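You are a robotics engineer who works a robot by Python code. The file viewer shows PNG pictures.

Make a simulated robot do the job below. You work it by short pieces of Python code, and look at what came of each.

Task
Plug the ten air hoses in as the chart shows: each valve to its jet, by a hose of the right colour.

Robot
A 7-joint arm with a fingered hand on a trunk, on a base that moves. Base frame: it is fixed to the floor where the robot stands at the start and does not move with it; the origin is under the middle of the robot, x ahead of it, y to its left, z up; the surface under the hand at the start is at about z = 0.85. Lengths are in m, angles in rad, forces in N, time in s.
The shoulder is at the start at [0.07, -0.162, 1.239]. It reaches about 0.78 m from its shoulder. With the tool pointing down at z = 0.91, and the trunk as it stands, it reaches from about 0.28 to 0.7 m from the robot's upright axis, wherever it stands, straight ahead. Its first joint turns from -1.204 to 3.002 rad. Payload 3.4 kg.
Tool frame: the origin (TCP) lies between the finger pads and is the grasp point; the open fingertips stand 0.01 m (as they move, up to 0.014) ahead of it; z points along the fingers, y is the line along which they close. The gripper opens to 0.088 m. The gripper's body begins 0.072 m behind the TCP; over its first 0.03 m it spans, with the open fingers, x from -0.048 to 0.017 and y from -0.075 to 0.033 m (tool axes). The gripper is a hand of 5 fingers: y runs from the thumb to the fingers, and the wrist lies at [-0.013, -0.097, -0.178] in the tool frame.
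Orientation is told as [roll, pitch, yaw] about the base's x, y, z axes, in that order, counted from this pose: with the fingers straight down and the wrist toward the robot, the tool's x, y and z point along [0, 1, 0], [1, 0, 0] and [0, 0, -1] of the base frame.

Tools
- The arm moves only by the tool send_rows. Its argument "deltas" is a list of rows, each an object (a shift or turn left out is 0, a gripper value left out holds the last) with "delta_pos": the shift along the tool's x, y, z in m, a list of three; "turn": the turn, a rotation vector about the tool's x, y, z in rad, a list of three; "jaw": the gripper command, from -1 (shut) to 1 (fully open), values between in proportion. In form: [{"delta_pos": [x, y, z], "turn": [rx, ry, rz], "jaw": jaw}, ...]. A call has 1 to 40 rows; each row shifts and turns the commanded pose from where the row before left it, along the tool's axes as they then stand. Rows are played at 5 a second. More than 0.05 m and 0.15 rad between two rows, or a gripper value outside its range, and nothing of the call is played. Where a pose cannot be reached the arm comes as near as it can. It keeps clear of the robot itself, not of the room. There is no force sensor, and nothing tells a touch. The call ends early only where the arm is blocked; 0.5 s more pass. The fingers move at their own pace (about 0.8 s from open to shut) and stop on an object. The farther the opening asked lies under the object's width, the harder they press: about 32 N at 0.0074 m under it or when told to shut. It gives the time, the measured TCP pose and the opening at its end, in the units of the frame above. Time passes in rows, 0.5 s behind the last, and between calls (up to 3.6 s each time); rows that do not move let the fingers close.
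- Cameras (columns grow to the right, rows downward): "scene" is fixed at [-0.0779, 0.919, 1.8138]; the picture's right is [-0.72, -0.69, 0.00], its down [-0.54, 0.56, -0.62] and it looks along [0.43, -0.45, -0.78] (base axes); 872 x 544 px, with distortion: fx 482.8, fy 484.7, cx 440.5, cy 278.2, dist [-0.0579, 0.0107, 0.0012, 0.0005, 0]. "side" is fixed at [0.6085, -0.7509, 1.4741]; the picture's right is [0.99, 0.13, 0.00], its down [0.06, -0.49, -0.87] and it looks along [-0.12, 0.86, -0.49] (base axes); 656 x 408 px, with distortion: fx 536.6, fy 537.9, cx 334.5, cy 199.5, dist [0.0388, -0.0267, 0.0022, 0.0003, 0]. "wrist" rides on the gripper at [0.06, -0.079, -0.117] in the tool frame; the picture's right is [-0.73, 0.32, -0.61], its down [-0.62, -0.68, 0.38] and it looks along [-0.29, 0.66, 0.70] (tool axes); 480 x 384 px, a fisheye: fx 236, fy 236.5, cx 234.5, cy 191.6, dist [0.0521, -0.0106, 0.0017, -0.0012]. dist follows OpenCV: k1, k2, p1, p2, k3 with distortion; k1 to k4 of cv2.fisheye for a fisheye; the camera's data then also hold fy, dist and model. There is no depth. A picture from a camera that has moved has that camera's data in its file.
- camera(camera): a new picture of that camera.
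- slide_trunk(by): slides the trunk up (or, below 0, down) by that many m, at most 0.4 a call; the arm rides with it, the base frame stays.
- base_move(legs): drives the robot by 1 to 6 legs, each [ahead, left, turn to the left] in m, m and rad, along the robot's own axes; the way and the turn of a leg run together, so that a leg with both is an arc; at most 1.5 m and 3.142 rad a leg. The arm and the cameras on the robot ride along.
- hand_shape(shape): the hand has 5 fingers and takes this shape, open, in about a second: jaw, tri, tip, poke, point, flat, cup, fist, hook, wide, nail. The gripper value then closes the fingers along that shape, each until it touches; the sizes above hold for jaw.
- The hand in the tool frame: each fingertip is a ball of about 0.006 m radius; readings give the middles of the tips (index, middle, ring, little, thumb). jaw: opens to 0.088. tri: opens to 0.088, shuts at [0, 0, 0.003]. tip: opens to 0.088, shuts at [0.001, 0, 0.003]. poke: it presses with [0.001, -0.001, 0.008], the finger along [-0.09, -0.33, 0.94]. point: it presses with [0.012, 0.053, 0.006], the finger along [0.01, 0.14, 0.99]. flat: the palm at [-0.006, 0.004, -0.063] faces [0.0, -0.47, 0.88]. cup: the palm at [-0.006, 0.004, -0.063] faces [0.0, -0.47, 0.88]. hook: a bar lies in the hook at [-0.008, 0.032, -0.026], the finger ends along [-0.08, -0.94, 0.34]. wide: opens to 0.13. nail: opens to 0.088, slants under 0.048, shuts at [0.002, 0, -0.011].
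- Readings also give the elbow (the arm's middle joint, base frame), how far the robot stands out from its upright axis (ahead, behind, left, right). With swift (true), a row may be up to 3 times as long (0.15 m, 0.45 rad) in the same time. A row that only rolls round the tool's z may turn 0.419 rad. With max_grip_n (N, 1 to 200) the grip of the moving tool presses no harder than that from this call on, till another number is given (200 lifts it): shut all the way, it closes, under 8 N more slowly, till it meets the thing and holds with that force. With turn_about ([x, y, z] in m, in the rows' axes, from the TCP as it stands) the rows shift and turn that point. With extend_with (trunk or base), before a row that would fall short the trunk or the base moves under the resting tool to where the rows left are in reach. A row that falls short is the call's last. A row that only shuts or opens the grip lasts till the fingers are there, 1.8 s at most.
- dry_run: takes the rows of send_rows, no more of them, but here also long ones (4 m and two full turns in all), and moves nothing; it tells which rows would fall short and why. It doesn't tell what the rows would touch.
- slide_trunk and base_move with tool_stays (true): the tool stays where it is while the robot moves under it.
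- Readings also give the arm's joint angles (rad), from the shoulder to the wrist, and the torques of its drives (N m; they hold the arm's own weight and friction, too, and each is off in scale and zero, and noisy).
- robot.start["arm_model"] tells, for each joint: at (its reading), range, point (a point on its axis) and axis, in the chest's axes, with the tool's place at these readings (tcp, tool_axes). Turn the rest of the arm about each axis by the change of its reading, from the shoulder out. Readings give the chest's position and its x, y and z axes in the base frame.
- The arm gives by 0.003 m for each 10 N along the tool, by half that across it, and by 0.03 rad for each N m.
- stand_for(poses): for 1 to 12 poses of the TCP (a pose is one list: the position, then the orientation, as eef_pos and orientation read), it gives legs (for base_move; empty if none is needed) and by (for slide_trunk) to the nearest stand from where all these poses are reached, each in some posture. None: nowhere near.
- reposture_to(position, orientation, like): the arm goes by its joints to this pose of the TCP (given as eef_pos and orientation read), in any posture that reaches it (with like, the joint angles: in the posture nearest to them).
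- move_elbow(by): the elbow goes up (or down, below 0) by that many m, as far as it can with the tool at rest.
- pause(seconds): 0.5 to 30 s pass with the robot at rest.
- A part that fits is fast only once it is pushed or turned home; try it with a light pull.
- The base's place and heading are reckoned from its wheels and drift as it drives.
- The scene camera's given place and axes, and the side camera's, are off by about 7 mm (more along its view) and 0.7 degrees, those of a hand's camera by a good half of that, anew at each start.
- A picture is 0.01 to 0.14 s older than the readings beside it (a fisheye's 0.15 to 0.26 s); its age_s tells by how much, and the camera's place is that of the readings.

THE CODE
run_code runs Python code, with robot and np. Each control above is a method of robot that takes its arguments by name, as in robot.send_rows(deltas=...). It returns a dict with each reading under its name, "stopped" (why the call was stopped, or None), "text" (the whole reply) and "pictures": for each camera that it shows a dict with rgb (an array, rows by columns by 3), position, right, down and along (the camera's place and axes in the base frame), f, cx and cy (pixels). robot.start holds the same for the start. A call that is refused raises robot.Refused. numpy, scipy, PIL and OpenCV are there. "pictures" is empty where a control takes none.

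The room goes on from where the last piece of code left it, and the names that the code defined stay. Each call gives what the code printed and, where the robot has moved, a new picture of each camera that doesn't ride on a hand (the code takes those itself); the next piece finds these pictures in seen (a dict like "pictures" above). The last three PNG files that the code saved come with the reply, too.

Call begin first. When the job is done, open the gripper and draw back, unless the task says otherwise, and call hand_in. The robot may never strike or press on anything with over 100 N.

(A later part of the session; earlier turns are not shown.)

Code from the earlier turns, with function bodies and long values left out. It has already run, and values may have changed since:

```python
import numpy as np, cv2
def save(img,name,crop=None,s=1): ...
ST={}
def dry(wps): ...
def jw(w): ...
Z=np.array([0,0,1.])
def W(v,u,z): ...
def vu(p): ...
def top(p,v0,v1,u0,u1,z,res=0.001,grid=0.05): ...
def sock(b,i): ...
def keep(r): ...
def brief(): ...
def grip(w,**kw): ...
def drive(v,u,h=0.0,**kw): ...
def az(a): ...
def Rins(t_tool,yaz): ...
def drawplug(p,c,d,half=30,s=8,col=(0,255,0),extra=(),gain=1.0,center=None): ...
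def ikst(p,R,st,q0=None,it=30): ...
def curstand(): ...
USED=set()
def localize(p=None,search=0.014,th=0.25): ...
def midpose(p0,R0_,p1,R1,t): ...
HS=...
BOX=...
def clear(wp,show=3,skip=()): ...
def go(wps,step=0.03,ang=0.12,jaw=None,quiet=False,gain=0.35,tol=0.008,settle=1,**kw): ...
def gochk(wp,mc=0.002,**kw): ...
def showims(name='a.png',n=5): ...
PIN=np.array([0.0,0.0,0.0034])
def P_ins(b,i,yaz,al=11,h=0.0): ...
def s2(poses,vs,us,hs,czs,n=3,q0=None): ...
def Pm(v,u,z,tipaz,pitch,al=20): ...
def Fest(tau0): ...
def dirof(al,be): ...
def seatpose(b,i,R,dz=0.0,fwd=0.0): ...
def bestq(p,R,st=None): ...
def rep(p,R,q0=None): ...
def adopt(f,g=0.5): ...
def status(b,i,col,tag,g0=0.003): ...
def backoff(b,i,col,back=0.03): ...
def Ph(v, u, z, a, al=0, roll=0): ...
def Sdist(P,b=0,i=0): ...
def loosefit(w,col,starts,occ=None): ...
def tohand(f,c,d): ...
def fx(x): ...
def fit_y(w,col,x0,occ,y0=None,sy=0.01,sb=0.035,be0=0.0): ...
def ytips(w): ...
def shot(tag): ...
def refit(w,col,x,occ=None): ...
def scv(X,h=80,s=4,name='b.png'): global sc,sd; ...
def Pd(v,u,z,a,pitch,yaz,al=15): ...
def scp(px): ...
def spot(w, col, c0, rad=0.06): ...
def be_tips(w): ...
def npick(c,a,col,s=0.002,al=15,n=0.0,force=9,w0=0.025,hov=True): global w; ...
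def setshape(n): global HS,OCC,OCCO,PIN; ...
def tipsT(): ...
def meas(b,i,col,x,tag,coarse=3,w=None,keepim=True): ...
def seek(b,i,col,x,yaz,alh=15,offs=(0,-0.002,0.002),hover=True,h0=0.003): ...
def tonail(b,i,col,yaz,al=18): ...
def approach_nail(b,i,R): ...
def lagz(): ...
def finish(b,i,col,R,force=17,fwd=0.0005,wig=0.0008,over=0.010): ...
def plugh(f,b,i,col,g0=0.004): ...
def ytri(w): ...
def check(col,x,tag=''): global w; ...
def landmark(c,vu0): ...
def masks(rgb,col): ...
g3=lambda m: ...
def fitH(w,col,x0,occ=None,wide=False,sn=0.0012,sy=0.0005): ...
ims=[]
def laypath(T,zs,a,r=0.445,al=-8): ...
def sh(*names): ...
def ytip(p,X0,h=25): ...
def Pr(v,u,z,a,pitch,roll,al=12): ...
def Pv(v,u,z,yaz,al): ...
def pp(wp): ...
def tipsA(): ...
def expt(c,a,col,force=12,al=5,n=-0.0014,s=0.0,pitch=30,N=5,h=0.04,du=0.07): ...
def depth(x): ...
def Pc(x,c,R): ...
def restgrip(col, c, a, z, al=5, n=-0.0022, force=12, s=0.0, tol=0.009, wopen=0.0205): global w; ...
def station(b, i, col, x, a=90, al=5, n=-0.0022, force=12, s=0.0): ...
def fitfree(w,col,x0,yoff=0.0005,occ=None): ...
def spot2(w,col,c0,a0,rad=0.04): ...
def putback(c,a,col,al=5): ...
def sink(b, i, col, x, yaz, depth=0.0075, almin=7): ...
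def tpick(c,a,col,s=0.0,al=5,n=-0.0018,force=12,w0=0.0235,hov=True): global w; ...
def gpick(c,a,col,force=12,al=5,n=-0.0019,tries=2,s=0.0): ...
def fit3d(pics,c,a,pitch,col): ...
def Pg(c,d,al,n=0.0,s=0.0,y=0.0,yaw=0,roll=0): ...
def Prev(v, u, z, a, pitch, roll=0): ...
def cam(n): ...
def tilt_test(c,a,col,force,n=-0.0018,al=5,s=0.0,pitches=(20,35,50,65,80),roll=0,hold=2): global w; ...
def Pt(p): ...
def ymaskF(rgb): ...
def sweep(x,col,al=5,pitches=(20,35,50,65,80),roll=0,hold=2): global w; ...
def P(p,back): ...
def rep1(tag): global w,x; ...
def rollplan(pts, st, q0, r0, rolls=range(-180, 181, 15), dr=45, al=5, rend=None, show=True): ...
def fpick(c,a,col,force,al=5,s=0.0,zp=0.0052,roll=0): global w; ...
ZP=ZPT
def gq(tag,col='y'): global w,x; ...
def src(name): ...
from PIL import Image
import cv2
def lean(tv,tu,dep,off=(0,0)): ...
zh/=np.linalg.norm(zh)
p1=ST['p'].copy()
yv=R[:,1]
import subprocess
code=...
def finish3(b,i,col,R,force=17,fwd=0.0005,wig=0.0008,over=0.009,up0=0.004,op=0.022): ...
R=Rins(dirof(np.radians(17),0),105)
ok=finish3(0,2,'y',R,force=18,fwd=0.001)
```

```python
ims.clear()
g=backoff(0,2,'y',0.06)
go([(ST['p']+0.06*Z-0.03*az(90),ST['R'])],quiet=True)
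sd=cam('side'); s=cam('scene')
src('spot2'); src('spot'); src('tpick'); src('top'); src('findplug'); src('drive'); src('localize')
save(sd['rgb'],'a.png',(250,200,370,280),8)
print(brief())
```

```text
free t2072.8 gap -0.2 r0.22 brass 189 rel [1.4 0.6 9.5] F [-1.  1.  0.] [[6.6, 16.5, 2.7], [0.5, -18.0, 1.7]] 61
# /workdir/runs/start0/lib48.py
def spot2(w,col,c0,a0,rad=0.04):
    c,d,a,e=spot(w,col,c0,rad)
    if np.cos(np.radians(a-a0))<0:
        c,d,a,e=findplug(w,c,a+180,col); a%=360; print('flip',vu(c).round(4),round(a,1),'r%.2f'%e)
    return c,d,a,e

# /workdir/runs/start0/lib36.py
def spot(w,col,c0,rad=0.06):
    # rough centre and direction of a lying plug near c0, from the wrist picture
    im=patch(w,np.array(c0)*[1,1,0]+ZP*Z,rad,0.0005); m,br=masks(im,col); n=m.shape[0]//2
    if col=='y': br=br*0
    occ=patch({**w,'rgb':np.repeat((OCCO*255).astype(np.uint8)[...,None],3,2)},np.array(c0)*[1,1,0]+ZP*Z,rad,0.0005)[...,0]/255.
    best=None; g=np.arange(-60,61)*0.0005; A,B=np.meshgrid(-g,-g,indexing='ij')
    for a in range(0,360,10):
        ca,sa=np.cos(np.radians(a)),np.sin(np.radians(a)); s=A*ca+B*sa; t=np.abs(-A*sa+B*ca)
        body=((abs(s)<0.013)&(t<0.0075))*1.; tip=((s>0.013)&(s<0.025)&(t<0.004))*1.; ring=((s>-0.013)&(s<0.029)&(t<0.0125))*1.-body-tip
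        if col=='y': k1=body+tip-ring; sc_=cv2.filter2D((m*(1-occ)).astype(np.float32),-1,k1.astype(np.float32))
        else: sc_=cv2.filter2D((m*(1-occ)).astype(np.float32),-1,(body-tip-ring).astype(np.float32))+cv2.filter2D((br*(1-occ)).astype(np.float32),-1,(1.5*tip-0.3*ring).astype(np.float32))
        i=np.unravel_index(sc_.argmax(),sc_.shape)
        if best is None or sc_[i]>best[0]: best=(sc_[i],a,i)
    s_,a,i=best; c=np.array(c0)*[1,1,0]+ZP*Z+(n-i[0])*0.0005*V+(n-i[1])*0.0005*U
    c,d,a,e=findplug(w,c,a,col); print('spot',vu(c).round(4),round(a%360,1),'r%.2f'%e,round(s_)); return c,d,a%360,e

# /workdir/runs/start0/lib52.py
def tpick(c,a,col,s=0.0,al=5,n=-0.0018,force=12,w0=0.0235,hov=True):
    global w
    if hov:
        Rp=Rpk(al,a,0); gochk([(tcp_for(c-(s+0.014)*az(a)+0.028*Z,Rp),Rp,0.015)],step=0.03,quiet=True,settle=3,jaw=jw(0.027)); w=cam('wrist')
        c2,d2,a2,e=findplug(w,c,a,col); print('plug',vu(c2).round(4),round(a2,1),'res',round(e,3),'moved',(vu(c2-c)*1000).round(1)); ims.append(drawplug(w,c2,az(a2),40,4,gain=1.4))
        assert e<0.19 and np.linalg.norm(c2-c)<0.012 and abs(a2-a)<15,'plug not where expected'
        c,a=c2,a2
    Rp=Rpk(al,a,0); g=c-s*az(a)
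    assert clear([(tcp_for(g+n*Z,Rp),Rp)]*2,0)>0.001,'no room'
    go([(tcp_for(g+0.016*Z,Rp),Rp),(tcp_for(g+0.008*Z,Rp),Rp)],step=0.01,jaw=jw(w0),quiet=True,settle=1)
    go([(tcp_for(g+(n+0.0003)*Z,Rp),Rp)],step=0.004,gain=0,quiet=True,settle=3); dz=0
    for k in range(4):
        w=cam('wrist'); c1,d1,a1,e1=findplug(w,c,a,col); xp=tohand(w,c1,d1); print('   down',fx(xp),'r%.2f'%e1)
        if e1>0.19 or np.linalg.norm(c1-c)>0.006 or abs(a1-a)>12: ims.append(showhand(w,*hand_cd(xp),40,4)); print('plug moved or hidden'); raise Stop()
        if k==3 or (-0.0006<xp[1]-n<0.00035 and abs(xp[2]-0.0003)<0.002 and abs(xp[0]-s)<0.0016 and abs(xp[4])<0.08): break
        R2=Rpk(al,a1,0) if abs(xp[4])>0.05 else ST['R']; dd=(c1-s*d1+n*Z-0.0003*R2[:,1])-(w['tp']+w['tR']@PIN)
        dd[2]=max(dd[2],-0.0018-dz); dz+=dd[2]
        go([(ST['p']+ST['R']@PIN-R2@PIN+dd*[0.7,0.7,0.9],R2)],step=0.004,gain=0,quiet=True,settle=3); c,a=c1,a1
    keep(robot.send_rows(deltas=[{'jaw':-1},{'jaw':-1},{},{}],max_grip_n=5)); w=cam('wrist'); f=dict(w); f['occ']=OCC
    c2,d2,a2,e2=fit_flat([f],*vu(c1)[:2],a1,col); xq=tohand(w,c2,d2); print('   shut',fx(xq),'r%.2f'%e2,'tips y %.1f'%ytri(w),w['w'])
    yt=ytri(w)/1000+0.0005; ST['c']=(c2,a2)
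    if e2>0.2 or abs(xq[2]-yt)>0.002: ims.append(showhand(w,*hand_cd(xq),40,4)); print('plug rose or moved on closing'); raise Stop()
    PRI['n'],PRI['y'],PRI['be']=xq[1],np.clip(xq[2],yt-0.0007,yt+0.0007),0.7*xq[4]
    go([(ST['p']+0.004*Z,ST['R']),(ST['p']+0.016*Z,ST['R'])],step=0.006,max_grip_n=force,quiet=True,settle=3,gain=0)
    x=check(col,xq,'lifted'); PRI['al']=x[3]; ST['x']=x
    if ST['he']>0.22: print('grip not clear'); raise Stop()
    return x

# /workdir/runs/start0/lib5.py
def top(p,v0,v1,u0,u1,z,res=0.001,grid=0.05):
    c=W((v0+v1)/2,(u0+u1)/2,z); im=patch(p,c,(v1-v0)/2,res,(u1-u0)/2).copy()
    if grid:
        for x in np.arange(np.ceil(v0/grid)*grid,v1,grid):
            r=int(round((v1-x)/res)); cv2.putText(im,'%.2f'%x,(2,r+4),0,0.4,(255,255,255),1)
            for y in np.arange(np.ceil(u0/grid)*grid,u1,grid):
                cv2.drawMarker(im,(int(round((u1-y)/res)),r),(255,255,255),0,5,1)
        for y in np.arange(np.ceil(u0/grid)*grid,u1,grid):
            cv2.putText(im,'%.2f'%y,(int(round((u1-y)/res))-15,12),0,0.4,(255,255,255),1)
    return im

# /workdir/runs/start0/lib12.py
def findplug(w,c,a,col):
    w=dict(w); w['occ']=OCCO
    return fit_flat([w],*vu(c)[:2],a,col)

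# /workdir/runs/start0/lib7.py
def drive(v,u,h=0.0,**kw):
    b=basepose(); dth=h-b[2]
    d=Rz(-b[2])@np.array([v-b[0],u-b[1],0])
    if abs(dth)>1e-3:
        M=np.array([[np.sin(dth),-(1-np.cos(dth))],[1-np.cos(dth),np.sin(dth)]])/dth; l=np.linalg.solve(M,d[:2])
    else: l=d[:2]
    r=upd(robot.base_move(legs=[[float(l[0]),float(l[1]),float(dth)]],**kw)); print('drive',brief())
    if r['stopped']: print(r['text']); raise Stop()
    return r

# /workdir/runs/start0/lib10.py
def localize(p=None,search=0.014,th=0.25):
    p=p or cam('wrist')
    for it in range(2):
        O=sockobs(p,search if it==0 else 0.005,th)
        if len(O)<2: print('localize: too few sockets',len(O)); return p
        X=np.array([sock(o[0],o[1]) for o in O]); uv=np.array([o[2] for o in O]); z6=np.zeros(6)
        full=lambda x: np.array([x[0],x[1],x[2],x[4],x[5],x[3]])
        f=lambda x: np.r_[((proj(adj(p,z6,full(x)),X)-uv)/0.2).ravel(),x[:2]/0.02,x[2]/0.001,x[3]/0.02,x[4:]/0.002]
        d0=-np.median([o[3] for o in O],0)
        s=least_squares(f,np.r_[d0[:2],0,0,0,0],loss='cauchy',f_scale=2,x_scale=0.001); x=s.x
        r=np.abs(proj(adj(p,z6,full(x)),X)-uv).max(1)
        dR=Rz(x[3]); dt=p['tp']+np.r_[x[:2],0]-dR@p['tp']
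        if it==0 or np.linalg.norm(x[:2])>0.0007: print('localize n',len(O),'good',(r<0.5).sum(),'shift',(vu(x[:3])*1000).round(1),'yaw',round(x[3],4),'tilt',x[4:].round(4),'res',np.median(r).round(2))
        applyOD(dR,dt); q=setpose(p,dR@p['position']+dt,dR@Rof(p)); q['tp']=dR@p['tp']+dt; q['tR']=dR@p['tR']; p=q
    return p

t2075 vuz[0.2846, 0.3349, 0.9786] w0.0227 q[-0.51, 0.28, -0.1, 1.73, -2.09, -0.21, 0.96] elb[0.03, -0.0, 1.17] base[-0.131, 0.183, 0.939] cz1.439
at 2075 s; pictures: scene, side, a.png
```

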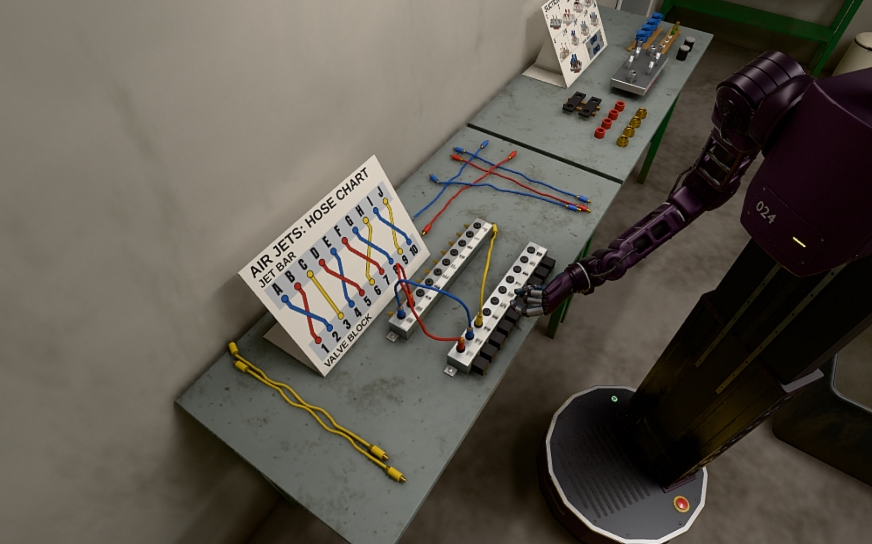

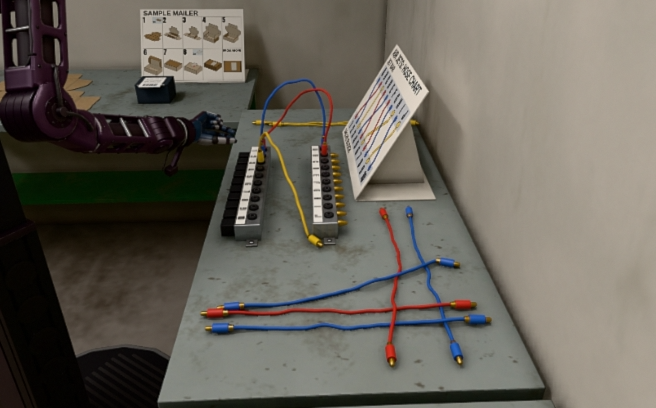

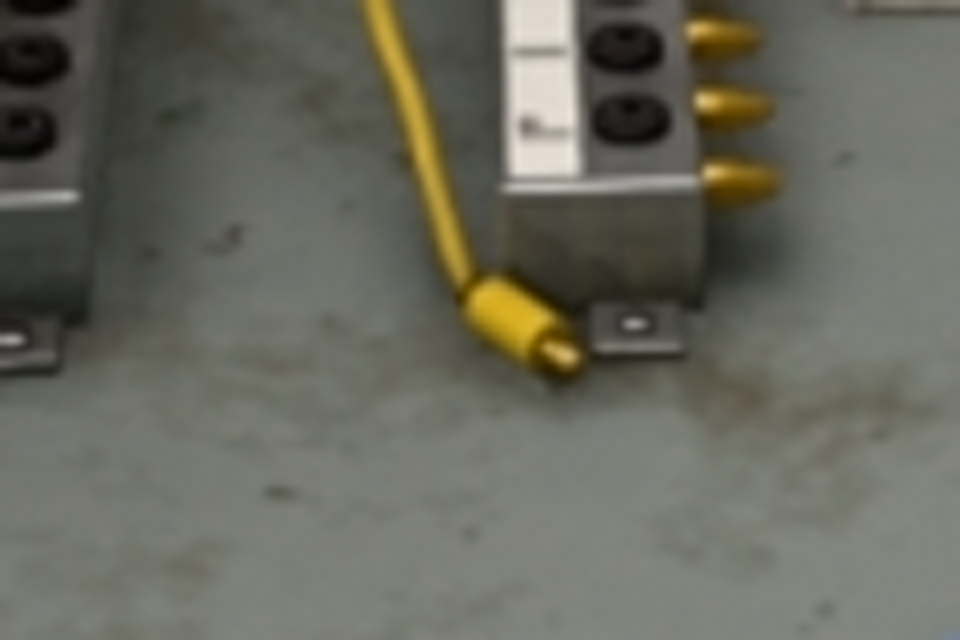

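```python
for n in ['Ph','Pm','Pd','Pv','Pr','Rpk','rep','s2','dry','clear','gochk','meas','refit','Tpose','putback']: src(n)
print(subprocess.run("ls /workdir/runs/start0/ | head -100",shell=True,capture_output=True,text=True).stdout.split())
```

```text
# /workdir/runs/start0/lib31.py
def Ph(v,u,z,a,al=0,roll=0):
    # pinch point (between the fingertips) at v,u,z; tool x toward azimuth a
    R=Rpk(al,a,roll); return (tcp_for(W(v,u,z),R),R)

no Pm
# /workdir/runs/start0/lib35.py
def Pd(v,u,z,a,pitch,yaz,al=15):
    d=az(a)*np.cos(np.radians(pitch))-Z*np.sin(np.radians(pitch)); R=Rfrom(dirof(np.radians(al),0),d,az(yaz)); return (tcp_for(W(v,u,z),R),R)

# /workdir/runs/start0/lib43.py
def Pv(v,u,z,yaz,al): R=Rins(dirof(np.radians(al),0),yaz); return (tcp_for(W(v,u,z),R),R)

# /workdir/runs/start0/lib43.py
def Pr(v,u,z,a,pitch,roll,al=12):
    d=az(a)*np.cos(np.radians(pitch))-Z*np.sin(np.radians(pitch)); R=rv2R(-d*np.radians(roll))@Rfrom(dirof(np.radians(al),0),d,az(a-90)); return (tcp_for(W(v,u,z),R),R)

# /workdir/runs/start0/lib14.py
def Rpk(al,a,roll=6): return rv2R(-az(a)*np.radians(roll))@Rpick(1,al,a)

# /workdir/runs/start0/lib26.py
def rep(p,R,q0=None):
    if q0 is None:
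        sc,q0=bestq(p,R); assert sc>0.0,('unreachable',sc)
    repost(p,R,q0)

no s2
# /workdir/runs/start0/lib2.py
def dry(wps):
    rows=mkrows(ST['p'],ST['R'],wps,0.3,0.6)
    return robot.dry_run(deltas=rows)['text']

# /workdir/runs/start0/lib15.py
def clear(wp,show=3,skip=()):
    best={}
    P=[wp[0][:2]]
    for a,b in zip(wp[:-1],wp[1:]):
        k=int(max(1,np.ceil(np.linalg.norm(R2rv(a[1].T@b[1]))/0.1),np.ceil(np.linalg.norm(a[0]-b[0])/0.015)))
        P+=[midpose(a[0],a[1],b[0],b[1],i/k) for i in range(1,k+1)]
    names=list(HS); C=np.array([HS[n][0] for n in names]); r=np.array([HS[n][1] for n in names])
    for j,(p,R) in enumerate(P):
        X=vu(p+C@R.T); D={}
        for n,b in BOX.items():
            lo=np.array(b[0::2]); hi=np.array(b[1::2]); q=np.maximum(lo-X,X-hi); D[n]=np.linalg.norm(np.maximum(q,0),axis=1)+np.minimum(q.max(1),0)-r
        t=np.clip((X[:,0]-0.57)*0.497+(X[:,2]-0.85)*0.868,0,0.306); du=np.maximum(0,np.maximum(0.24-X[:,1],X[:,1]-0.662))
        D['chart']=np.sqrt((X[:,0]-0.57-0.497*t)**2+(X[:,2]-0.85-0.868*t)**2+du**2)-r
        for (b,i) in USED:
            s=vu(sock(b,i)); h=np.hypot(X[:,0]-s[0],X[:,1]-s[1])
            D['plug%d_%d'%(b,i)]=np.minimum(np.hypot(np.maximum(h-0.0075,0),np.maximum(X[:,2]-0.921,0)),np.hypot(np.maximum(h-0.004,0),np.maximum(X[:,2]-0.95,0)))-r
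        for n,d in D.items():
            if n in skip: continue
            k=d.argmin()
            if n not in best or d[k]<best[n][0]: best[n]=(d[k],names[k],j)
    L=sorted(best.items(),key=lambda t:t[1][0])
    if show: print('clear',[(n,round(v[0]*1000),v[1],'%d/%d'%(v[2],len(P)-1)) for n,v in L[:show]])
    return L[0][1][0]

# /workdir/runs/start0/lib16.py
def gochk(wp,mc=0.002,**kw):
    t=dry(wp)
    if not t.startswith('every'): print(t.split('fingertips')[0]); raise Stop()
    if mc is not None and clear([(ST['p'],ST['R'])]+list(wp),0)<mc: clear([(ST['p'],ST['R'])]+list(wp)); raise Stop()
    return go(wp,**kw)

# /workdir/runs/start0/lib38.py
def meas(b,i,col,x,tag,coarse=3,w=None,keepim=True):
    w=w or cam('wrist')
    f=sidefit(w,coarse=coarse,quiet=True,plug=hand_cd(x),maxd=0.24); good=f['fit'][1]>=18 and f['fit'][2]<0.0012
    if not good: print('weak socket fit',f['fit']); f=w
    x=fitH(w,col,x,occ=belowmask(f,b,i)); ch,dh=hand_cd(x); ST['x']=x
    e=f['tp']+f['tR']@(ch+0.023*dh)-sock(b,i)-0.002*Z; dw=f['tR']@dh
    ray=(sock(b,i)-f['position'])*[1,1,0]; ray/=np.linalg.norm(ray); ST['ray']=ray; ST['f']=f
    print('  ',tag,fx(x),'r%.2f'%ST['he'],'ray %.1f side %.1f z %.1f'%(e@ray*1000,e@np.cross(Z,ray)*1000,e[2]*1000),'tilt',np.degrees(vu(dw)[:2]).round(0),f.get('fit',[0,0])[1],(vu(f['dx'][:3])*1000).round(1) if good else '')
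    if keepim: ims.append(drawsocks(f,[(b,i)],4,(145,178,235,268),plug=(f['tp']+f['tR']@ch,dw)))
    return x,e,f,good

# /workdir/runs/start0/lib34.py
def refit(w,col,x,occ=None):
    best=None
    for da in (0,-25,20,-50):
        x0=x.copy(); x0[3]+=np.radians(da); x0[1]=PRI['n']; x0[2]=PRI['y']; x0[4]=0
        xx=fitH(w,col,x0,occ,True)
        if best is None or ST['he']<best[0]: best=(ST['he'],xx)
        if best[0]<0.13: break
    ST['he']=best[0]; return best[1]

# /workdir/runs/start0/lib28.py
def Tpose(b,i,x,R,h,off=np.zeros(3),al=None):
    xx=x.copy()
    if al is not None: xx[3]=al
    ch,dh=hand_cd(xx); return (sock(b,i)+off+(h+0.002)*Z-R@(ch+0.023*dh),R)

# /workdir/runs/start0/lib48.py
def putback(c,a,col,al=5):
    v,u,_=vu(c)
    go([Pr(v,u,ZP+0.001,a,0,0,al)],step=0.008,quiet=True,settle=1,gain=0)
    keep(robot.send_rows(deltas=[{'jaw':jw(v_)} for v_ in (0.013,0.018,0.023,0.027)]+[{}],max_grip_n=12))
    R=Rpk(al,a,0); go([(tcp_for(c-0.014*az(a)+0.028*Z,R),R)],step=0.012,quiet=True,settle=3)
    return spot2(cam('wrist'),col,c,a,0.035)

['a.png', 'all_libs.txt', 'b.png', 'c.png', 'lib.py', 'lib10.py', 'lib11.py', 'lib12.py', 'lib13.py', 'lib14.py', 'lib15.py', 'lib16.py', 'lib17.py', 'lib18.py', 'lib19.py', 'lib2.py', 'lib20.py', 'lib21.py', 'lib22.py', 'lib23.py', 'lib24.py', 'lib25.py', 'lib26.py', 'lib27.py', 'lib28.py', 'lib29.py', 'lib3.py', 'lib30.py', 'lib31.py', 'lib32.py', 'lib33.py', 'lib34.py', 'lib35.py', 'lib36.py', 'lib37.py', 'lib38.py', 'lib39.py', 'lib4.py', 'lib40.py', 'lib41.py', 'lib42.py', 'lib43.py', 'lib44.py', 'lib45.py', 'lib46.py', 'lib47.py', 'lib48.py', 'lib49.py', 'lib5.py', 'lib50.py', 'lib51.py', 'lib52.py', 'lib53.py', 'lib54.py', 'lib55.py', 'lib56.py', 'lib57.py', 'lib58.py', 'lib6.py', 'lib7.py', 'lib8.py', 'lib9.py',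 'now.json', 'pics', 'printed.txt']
at 2075 s; pictures: none, as the robot has not moved
```

```python
print(subprocess.run("grep -h -A14 'def s2' /workdir/runs/start0/*.py /workdir/runs/start0/all_libs.txt | head -40; grep -h -A14 'def bestq' /workdir/runs/start0/*.py | tail -16; grep -h -A10 'def repost' /workdir/runs/start0/*.py | tail -12; grep -h -A16 'def rollplan' /workdir/runs/start0/*.py | tail -18",shell=True,capture_output=True,text=True).stdout)
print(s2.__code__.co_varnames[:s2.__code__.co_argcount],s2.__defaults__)
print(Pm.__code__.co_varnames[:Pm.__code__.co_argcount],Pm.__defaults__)
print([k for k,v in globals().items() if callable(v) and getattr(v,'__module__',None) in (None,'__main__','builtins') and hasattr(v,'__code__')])
print(BOX); print(list(HS))
```

```text
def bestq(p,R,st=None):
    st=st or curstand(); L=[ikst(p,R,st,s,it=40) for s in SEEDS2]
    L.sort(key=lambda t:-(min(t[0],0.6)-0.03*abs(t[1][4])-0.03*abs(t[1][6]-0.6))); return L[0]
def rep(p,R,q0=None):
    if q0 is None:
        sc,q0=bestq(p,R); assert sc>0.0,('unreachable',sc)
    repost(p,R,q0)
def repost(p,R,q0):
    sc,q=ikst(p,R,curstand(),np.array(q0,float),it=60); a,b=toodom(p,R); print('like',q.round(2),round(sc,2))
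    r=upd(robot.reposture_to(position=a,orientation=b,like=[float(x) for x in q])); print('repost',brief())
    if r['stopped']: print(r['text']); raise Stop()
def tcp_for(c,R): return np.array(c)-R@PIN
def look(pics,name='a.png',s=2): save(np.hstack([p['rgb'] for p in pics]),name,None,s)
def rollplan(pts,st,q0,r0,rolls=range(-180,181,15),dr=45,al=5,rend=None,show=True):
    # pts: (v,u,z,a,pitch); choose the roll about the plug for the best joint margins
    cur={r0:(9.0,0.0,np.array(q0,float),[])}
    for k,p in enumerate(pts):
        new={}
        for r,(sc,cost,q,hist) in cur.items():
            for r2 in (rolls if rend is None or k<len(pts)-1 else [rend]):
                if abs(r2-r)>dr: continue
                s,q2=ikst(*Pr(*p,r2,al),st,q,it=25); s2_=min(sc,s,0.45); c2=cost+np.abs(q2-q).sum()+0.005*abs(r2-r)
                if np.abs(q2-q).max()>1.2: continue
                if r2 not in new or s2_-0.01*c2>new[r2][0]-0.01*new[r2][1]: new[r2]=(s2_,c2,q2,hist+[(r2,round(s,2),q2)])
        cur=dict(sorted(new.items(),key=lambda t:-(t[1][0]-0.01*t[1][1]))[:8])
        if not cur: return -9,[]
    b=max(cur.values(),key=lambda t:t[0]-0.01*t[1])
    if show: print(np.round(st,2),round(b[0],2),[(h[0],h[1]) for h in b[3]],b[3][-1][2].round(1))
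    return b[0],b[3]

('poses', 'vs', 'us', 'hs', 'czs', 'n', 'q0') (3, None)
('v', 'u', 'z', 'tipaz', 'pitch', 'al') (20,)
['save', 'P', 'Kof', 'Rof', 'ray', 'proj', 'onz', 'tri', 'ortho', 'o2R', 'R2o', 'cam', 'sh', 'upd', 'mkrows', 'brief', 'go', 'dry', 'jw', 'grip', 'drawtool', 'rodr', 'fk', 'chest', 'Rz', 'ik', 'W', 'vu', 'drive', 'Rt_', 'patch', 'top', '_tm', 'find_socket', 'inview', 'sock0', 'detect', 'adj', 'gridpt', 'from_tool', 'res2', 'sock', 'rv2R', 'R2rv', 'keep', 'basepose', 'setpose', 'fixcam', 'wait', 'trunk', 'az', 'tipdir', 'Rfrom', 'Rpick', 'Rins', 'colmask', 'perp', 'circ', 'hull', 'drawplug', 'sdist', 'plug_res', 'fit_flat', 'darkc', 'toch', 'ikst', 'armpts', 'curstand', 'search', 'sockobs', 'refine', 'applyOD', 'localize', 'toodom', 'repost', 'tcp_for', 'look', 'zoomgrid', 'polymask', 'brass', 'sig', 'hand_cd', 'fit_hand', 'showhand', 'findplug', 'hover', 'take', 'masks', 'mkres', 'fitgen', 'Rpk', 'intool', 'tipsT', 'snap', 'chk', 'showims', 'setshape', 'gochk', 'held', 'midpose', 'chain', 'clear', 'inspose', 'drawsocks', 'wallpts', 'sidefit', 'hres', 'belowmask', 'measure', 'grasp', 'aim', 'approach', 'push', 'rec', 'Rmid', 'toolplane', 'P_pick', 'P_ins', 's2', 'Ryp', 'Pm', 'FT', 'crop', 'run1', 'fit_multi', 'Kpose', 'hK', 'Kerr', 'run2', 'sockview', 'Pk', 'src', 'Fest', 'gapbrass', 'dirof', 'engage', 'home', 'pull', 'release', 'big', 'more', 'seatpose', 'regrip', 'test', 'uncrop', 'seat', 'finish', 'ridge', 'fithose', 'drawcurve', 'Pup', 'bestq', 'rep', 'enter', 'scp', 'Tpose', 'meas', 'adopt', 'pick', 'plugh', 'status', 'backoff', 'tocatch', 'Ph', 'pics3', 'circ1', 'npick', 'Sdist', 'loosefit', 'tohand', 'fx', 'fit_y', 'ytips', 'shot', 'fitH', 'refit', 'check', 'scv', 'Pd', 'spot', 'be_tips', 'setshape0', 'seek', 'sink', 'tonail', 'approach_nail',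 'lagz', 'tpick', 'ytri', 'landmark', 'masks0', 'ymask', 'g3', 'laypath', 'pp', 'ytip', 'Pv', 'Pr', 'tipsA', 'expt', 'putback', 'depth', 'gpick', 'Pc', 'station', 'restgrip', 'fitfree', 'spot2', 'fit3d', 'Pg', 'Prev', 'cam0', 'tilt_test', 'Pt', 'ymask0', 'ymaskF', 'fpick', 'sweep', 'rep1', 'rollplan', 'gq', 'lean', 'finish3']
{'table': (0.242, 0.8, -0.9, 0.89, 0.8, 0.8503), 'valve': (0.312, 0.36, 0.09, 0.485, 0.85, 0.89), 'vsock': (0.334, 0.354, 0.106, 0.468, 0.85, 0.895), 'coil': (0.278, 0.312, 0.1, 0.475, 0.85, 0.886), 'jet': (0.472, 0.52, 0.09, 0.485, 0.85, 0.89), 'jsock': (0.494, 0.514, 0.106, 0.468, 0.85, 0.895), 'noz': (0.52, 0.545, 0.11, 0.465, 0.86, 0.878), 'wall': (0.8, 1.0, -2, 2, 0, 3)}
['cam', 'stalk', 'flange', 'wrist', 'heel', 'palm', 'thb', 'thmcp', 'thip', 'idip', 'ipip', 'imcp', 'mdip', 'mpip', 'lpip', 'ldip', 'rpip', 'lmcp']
at 2075 s; pictures: none, as the robot has not moved
```

```python
ims.clear()
wp=[Pv(0.30,0.22,1.05,100,30),Ph(0.40,0.06,1.02,120,20),Ph(0.45,0.02,0.94,100,5)]
print(dry(wp)[:300]); clear([(ST['p'],ST['R'])]+wp)
for st in [(-0.13,0.18,0.94,1.44),(0.035,0.05,1.35,1.44),(0,0,0.9,1.44)]:
    print(st,[ (round(bestq(*p,st)[0],2)) for p in [Ph(0.52,0.04,0.86,90,0),Ph(0.52,0.04,0.86,130,0),Ph(0.52,0.04,0.86,180,0),Ph(0.43,0.04,0.86,180,0),Ph(0.43,0.06,0.858,270,5),Ph(0.47,0.06,0.858,300,5)]])
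```

```text
every row is in reach
fingertips at the last pose, as now bent (base frame): [[0.448, 0.109, 0.943], [0.453, 0.096, 0.942], [0.437, 0.071, 0.99], [0.439, 0.061, 0.994], [0.417, 0.091, 0.943]]
clear [('plug0_2', 77, 'idip', '0/35'), ('jet', 84, 'idip', '35/35'), ('coil', 87, 'thip', '0/35')]
(-0.13, 0.18, 0.94, 1.44) [np.float64(0.49), np.float64(-0.74), np.float64(-2.25), np.float64(-0.52), np.float64(-1.59), np.float64(-1.98)]
(0.035, 0.05, 1.35, 1.44) [np.float64(0.53), np.float64(0.34), np.float64(0.63), np.float64(0.28), np.float64(0.62), np.float64(0.49)]
(0, 0, 0.9, 1.44) [np.float64(0.56), np.float64(1.04), np.float64(0.84), np.float64(1.18), np.float64(0.31), np.float64(-0.03)]
at 2075 s; pictures: scene, side
```

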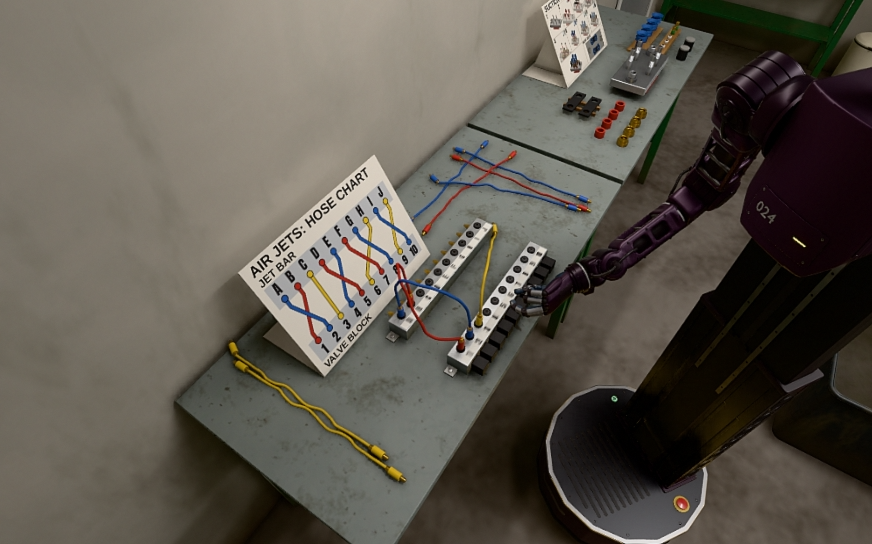

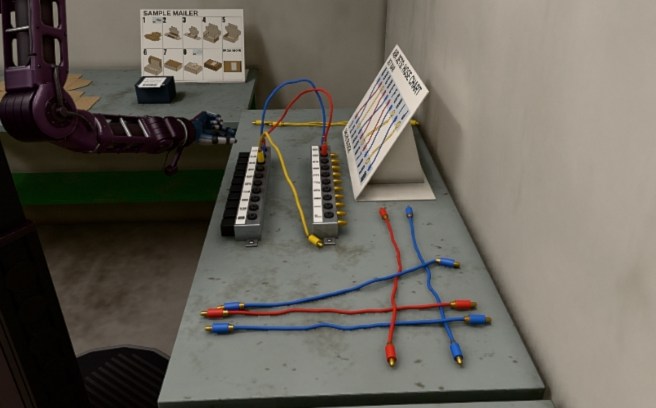

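```python
go(wp,quiet=True,settle=3)
w=localize(cam('wrist'))
c,d,a,e=spot2(w,'y',W(0.475,0.06,ZP),300,0.04)
Image.fromarray(np.hstack([top(w,0.38,0.56,-0.04,0.16,ZP,0.0004,0.02),cv2.resize(drawplug(w,c,d,40,4),(450,450))])).save('a.png')
```

```text
localize n 6 good 6 shift [ 0.3  0.6 -0.3] yaw 0.0012 tilt [0.0015 0.0002] res 0.08
spot [0.4728 0.0735 0.8578] 306.5 r0.14 1428
Traceback (most recent call last):
  File "code309", line 4, in <module>
    Image.fromarray(np.hstack([top(w,0.38,0.56,-0.04,0.16,ZP,0.0004,0.02),cv2.resize(drawplug(w,c,d,40,4),(450,450))])).save('a.png')
                    ~~~~~~~~~^^^^^^^^^^^^^^^^^^^^^^^^^^^^^^^^^^^^^^^^^^^^^^^^^^^^^^^^^^^^^^^^^^^^^^^^^^^^^^^^^^^^^^^^^
ValueError: all the input array dimensions except for the concatenation axis must match exactly, but along dimension 0, the array at index 0 has size 451 and the array at index 1 has size 450
at 2081 s; pictures: scene, side
```

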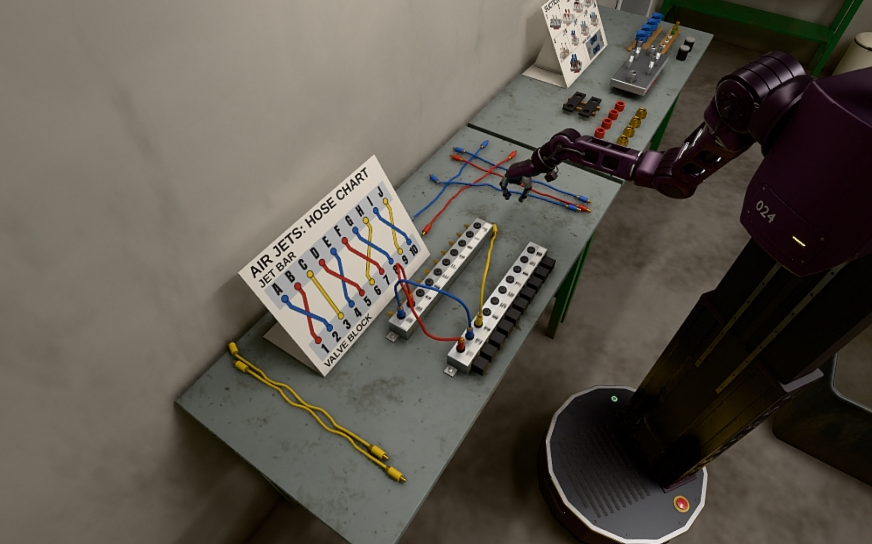

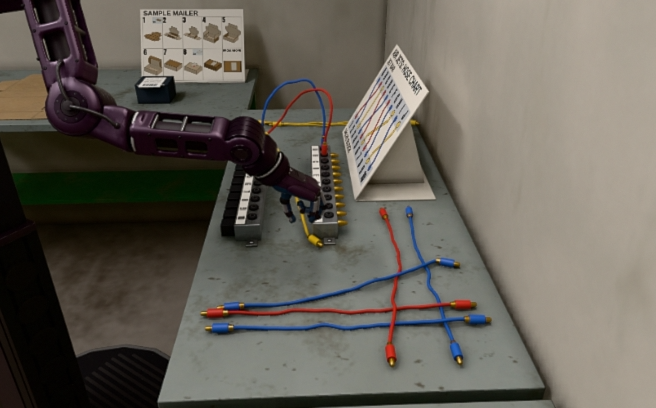

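```python
Image.fromarray(top(w,0.38,0.56,-0.04,0.20,ZP,0.0003,0.02)).save('a.png'); print(tipsA())
```

```text
[[  6.6  16.5   2.7]
 [ -8.1  17.2   3.2]
 [-20.9  -6.2 -47.3]
 [-30.9  -7.4 -51.9]
 [  0.5 -18.    1.7]]
at 2081 s; pictures: a.png
```

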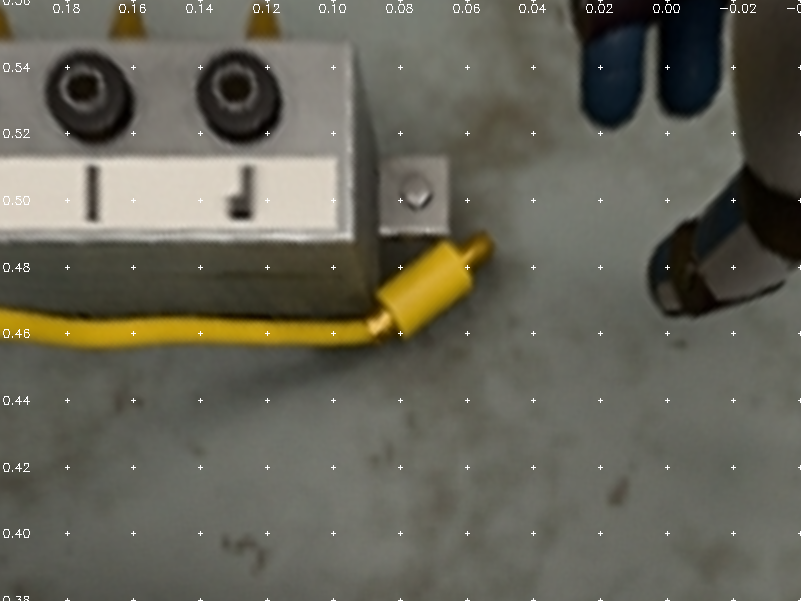

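```python
def Pi(vi,ui,z,a=90): return Ph(vi-0.0165,ui-0.0066,z,a,0)
wp=[Pi(0.506,0.052,0.885),Pi(0.506,0.052,0.8595)+(0.008,),Pi(0.480,0.055,0.8595)+(0.006,),Pi(0.468,0.066,0.8595)+(0.006,),Pi(0.452,0.072,0.8595)+(0.006,),Pi(0.432,0.076,0.8595)+(0.006,),Pi(0.436,0.076,0.8595),Pi(0.436,0.07,0.885)+(0.01,),Ph(0.43,0.04,0.92,95,5)]
clear([(ST['p'],ST['R'])]+wp,5)
gochk(wp,quiet=True,settle=3,step=0.02)
w=localize(cam('wrist'))
c,d,a,e=spot2(w,'y',W(0.425,0.07,ZP),270,0.04)
Image.fromarray(top(w,0.36,0.52,-0.04,0.20,ZP,0.0004,0.02)).save('a.png')
```

```text
clear [('jet', 9, 'ipip', '14/21'), ('table', 17, 'thip', '7/21'), ('valve', 18, 'thmcp', '15/21'), ('jsock', 29, 'ipip', '13/21'), ('vsock', 33, 'thmcp', '15/21')]
localize n 5 good 5 shift [-0.6 -1.1  0. ] yaw 0.0003 tilt [0.0008 0.0003] res 0.12
spot [0.4161 0.0697 0.8578] 289.2 r0.12 1660
at 2088 s; pictures: scene, side, a.png
```

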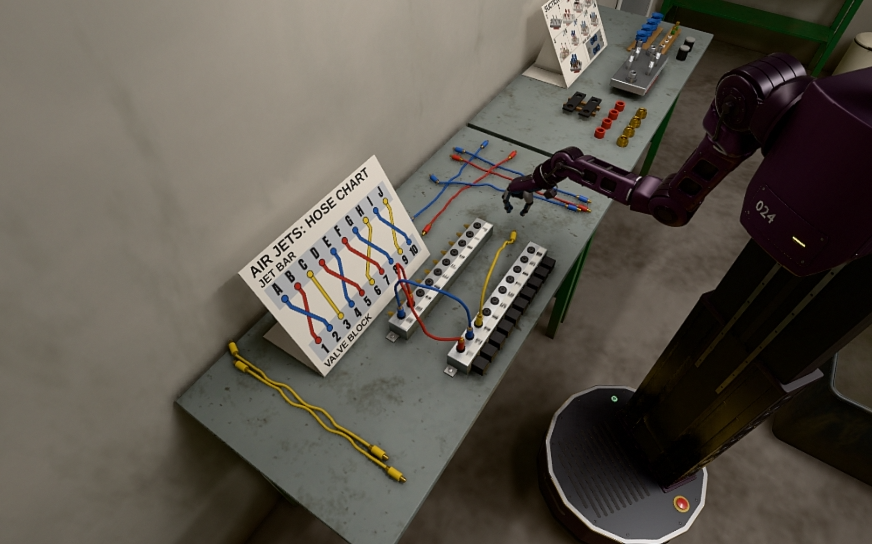

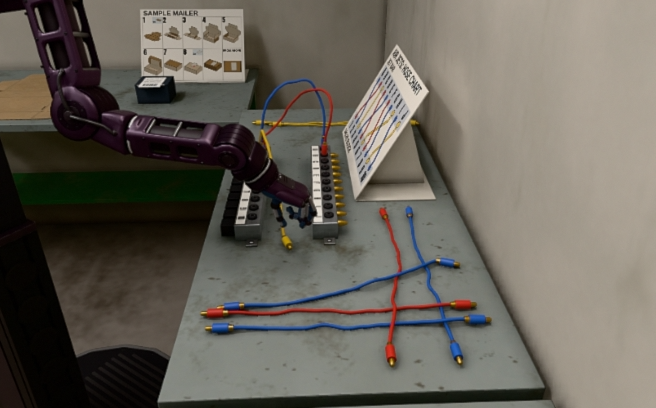

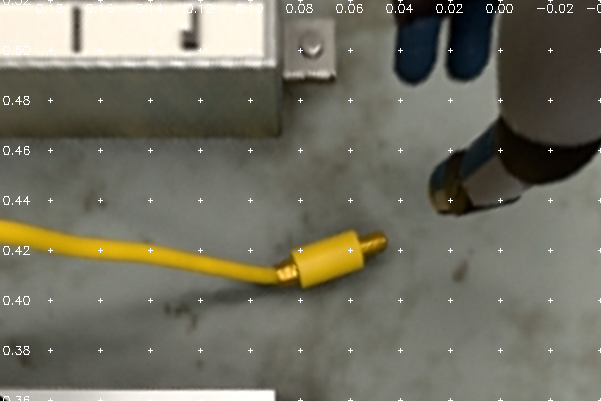

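```python
code='''
def qchain(poses,st,q0,show=True,sub=2):
    q=np.array(q0,float); S=[]; prev=None
    for P_ in poses:
        if prev is not None:
            for k in range(1,sub): s,q=ikst(*midpose(prev[0],prev[1],P_[0],P_[1],k/sub),st,q,it=20)
        s,q=ikst(P_[0],P_[1],st,q,it=60 if prev is None else 25); S.append(round(float(s),2)); prev=P_
        if len(S)==1: q1=q.copy()
    if show: print(np.round(st,2),S,q1.round(1),q.round(1))
    return min(S),q1,q
'''
open('/workdir/runs/start0/lib59.py','w').write(code); exec(code)
du=-0.038
pathC=[Pm(0.42,0.095,0.905,280,45,5),Pd(0.45,0.16+du/2,0.975,280,78,155,7),Pd(0.50,0.22+du,1.0,335,62,140,7),Pd(0.535,0.30+du,1.0,350,62,130,7),Pd(0.53,0.37+du,0.99,350,72,124,7)]
pk=[Ph(0.416,0.07,0.89,289,5),Ph(0.416,0.07,0.858,289,5)]
for st in [(0.035,0.05,1.35,1.44),(0.035,0.02,1.35,1.44),(0.035,0.0,1.4,1.44),(0.035,0.05,1.45,1.44)]:
    qchain(pk+pathC+[P_ins(1,2,120,15,0.01)],st,[0,1.2,-1.1,1.4,-0.6,1.0,1.0])
clear(pk+pathC+[P_ins(1,2,120,15,0.01)],5)
for p,R in pathC: print(vu(R[:,0]).round(2),vu(R[:,1]).round(2),vu(R[:,2]).round(2))
```

```text
[0.04 0.05 1.35 1.44] [0.61, 0.61, 0.42, 0.26, 0.35, 0.52, 0.72, 0.88] [ 0.2  1.2 -1.4  1.4 -1.1  0.8  0.6] [-0.1  0.5 -0.3  1.1  0.9  0.5 -1.7]
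[0.04 0.02 1.35 1.44] [0.56, 0.57, 0.46, 0.34, 0.41, 0.57, 0.76, 0.9] [ 0.3  1.2 -1.5  1.4 -1.1  0.8  0.7] [-0.   0.5 -0.4  1.   1.   0.5 -1.7]
[0.04 0.   1.4  1.44] [0.57, 0.57, 0.46, 0.35, 0.4, 0.58, 0.76, 0.89] [ 0.3  1.2 -1.4  1.4 -1.   0.8  0.7] [-0.   0.5 -0.3  1.   1.   0.5 -1.7]
[0.04 0.05 1.45 1.44] [0.69, 0.66, 0.37, 0.19, 0.23, 0.49, 0.69, 0.87] [-0.   1.3 -1.3  1.4 -0.9  0.7  0.5] [-0.2  0.5 -0.2  1.1  0.9  0.5 -1.6]
clear [('jet', 13, 'thmcp', '3/44'), ('table', 15, 'thip', '3/44'), ('jsock', 20, 'thip', '44/44'), ('valve', 20, 'rpip', '3/44'), ('plug1_1', 20, 'idip', '44/44')]
[ 0.13 -0.75 -0.64] [-0.98 -0.17  0.  ] [-0.11  0.63 -0.77]
[-0.01 -0.31 -0.95] [-0.91  0.4  -0.12] [ 0.42  0.86 -0.29]
[ 0.34 -0.29 -0.89] [-0.64  0.62 -0.45] [0.68 0.73 0.03]
[ 0.37 -0.16 -0.92] [-0.51  0.79 -0.34] [0.78 0.59 0.21]
[ 0.2  -0.12 -0.97] [-0.51  0.84 -0.21] [0.84 0.53 0.11]
at 2088 s; pictures: none, as the robot has not moved
```

```python
go([Ph(0.43,0.02,1.05,120,5)],quiet=True)
drive(-0.05,0.06,1.0,tool_stays=True)
drive(0.03,0.02,1.35,tool_stays=True)
P0=Ph(0.42,0.06,1.02,280,5)
rep(*P0,q0=[0.3,1.2,-1.5,1.4,-1.1,0.8,0.7])
go([Ph(0.42,0.075,0.94,285,5)],quiet=True,settle=3,jaw=jw(0.027))
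w=cam('wrist'); save(w['rgb'],'a.png',None,2); print(brief())
```

```text
drive t2093 vuz[0.4309, 0.0206, 1.0532] w0.0227 q[-0.5, 0.13, 0.96, 2.15, -2.42, 1.28, 2.95] elb[0.11, -0.11, 1.17] base[-0.047, 0.055, 1.009] cz1.441 
drive t2095 vuz[0.431, 0.0187, 1.0538] w0.0227 q[-0.58, 0.0, 1.06, 2.22, -2.4, 1.25, 2.95] elb[0.11, -0.12, 1.17] base[-0.02, 0.045, 1.122] cz1.440 
like [ 0.76  1.47 -1.61  1.62 -1.12  1.17  0.84] 0.25
repost t2099 vuz[0.4195, 0.0608, 1.024] w0.0227 q[0.68, 1.46, -1.51, 1.64, -1.15, 1.17, 0.86] elb[0.45, -0.06, 1.39] base[-0.02, 0.045, 1.122] cz1.442 
t2100 vuz[0.4207, 0.0757, 0.9436] w0.0262 q[0.61, 1.21, -1.54, 1.34, -1.18, 1.13, 0.73] elb[0.44, -0.02, 1.33] base[-0.02, 0.045, 1.122] cz1.442
at 2101 s; pictures: scene, side, a.png
```

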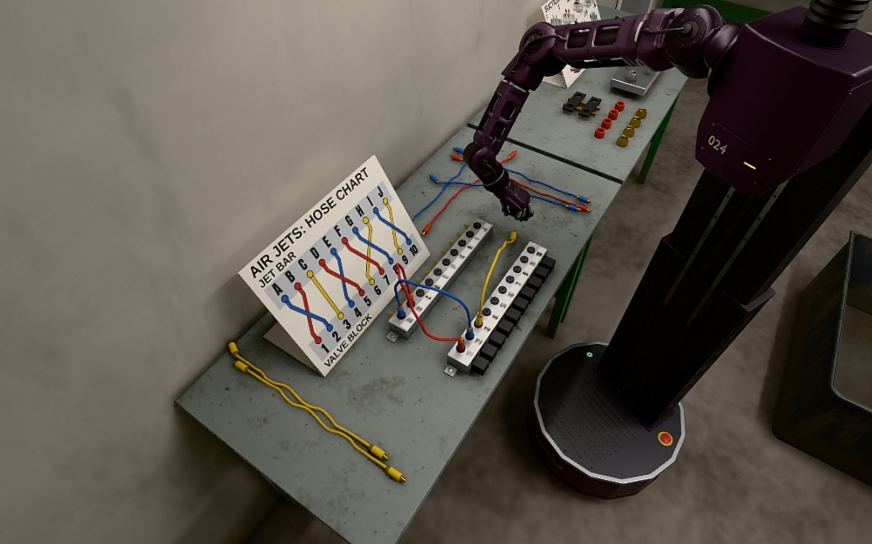

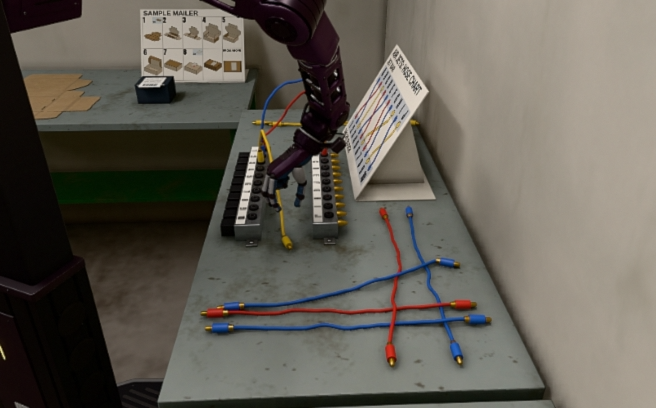

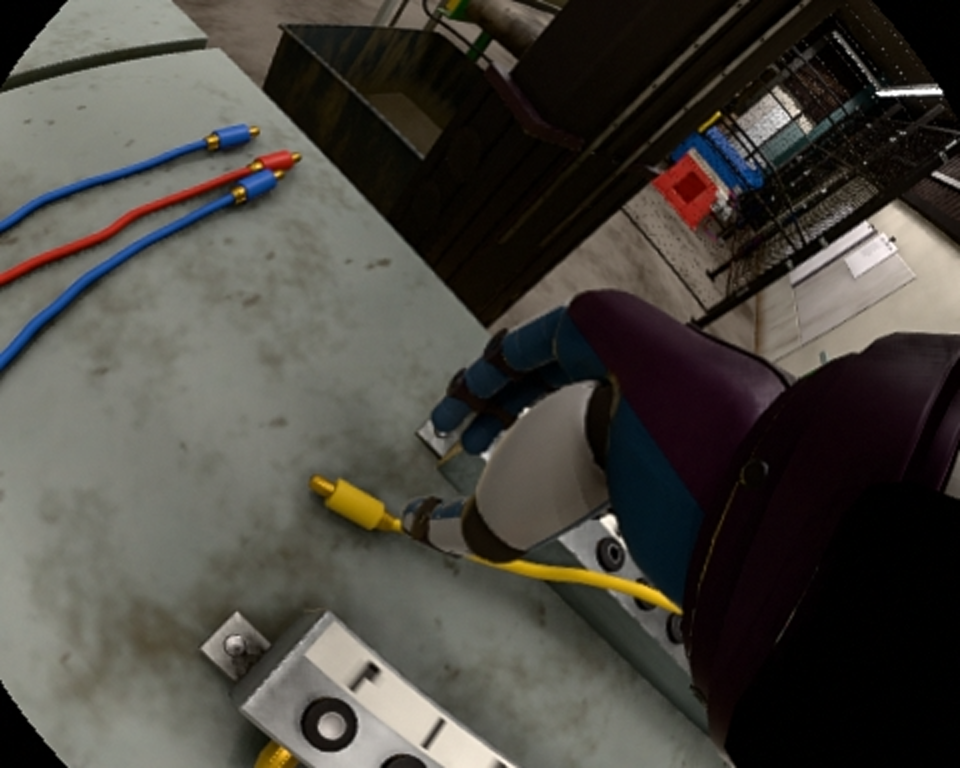

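```python
drive(0.03,0.02,1.35,tool_stays=True)
go([Ph(0.42,0.085,0.93,287,5)],quiet=True,settle=3)
w=localize(cam('wrist'),0.02)
c,d,a,e=spot2(w,'y',W(0.416,0.07,ZP),289,0.04)
sd=cam('side')
c3,d3,a3,p3=fit3d([w,sd],c,a,0,'y')
Image.fromarray(np.hstack([drawplug(w,c,d,40,6),drawplug(w,c3,d3,40,6),drawplug(sd,c3,d3,20,12)])).save('a.png'); print(brief())
qchain(pk+pathC+[P_ins(1,2,120,15,0.01)],curstand(),ST['r']['joint angles'] if 'joint angles' in ST['r'] else [0.3,1.2,-1.5,1.4,-1.1,0.8,0.7])
```

```text
drive t2103 vuz[0.4224, 0.0769, 0.9441] w0.0262 q[0.4, 1.37, -1.56, 1.56, -1.03, 0.83, 0.77] elb[0.5, 0.02, 1.36] base[0.031, 0.019, 1.353] cz1.442 
localize n 2 good 2 shift [0.5 1.6 0.2] yaw 0.0037 tilt [0.0001 0.0001] res 0.01
spot [0.4171 0.0697 0.8578] 288.8 r0.09 1569
fit3d [0.4174 0.0698 0.8587] [291.   -5.6] r0.10
t2104 vuz[0.4181, 0.0861, 0.931] w0.0262 q[0.42, 1.32, -1.56, 1.51, -1.06, 0.85, 0.77] elb[0.5, 0.03, 1.35] base[0.032, 0.019, 1.357] cz1.441 
[0.03 0.02 1.36 1.44] [0.6, 0.58, 0.44, 0.33, 0.42, 0.56, 0.75, 0.89] [ 0.4  1.2 -1.6  1.4 -1.   0.8  0.6] [-0.   0.5 -0.4  1.   1.   0.5 -1.7]
at 2104 s; pictures: scene, side, a.png
```

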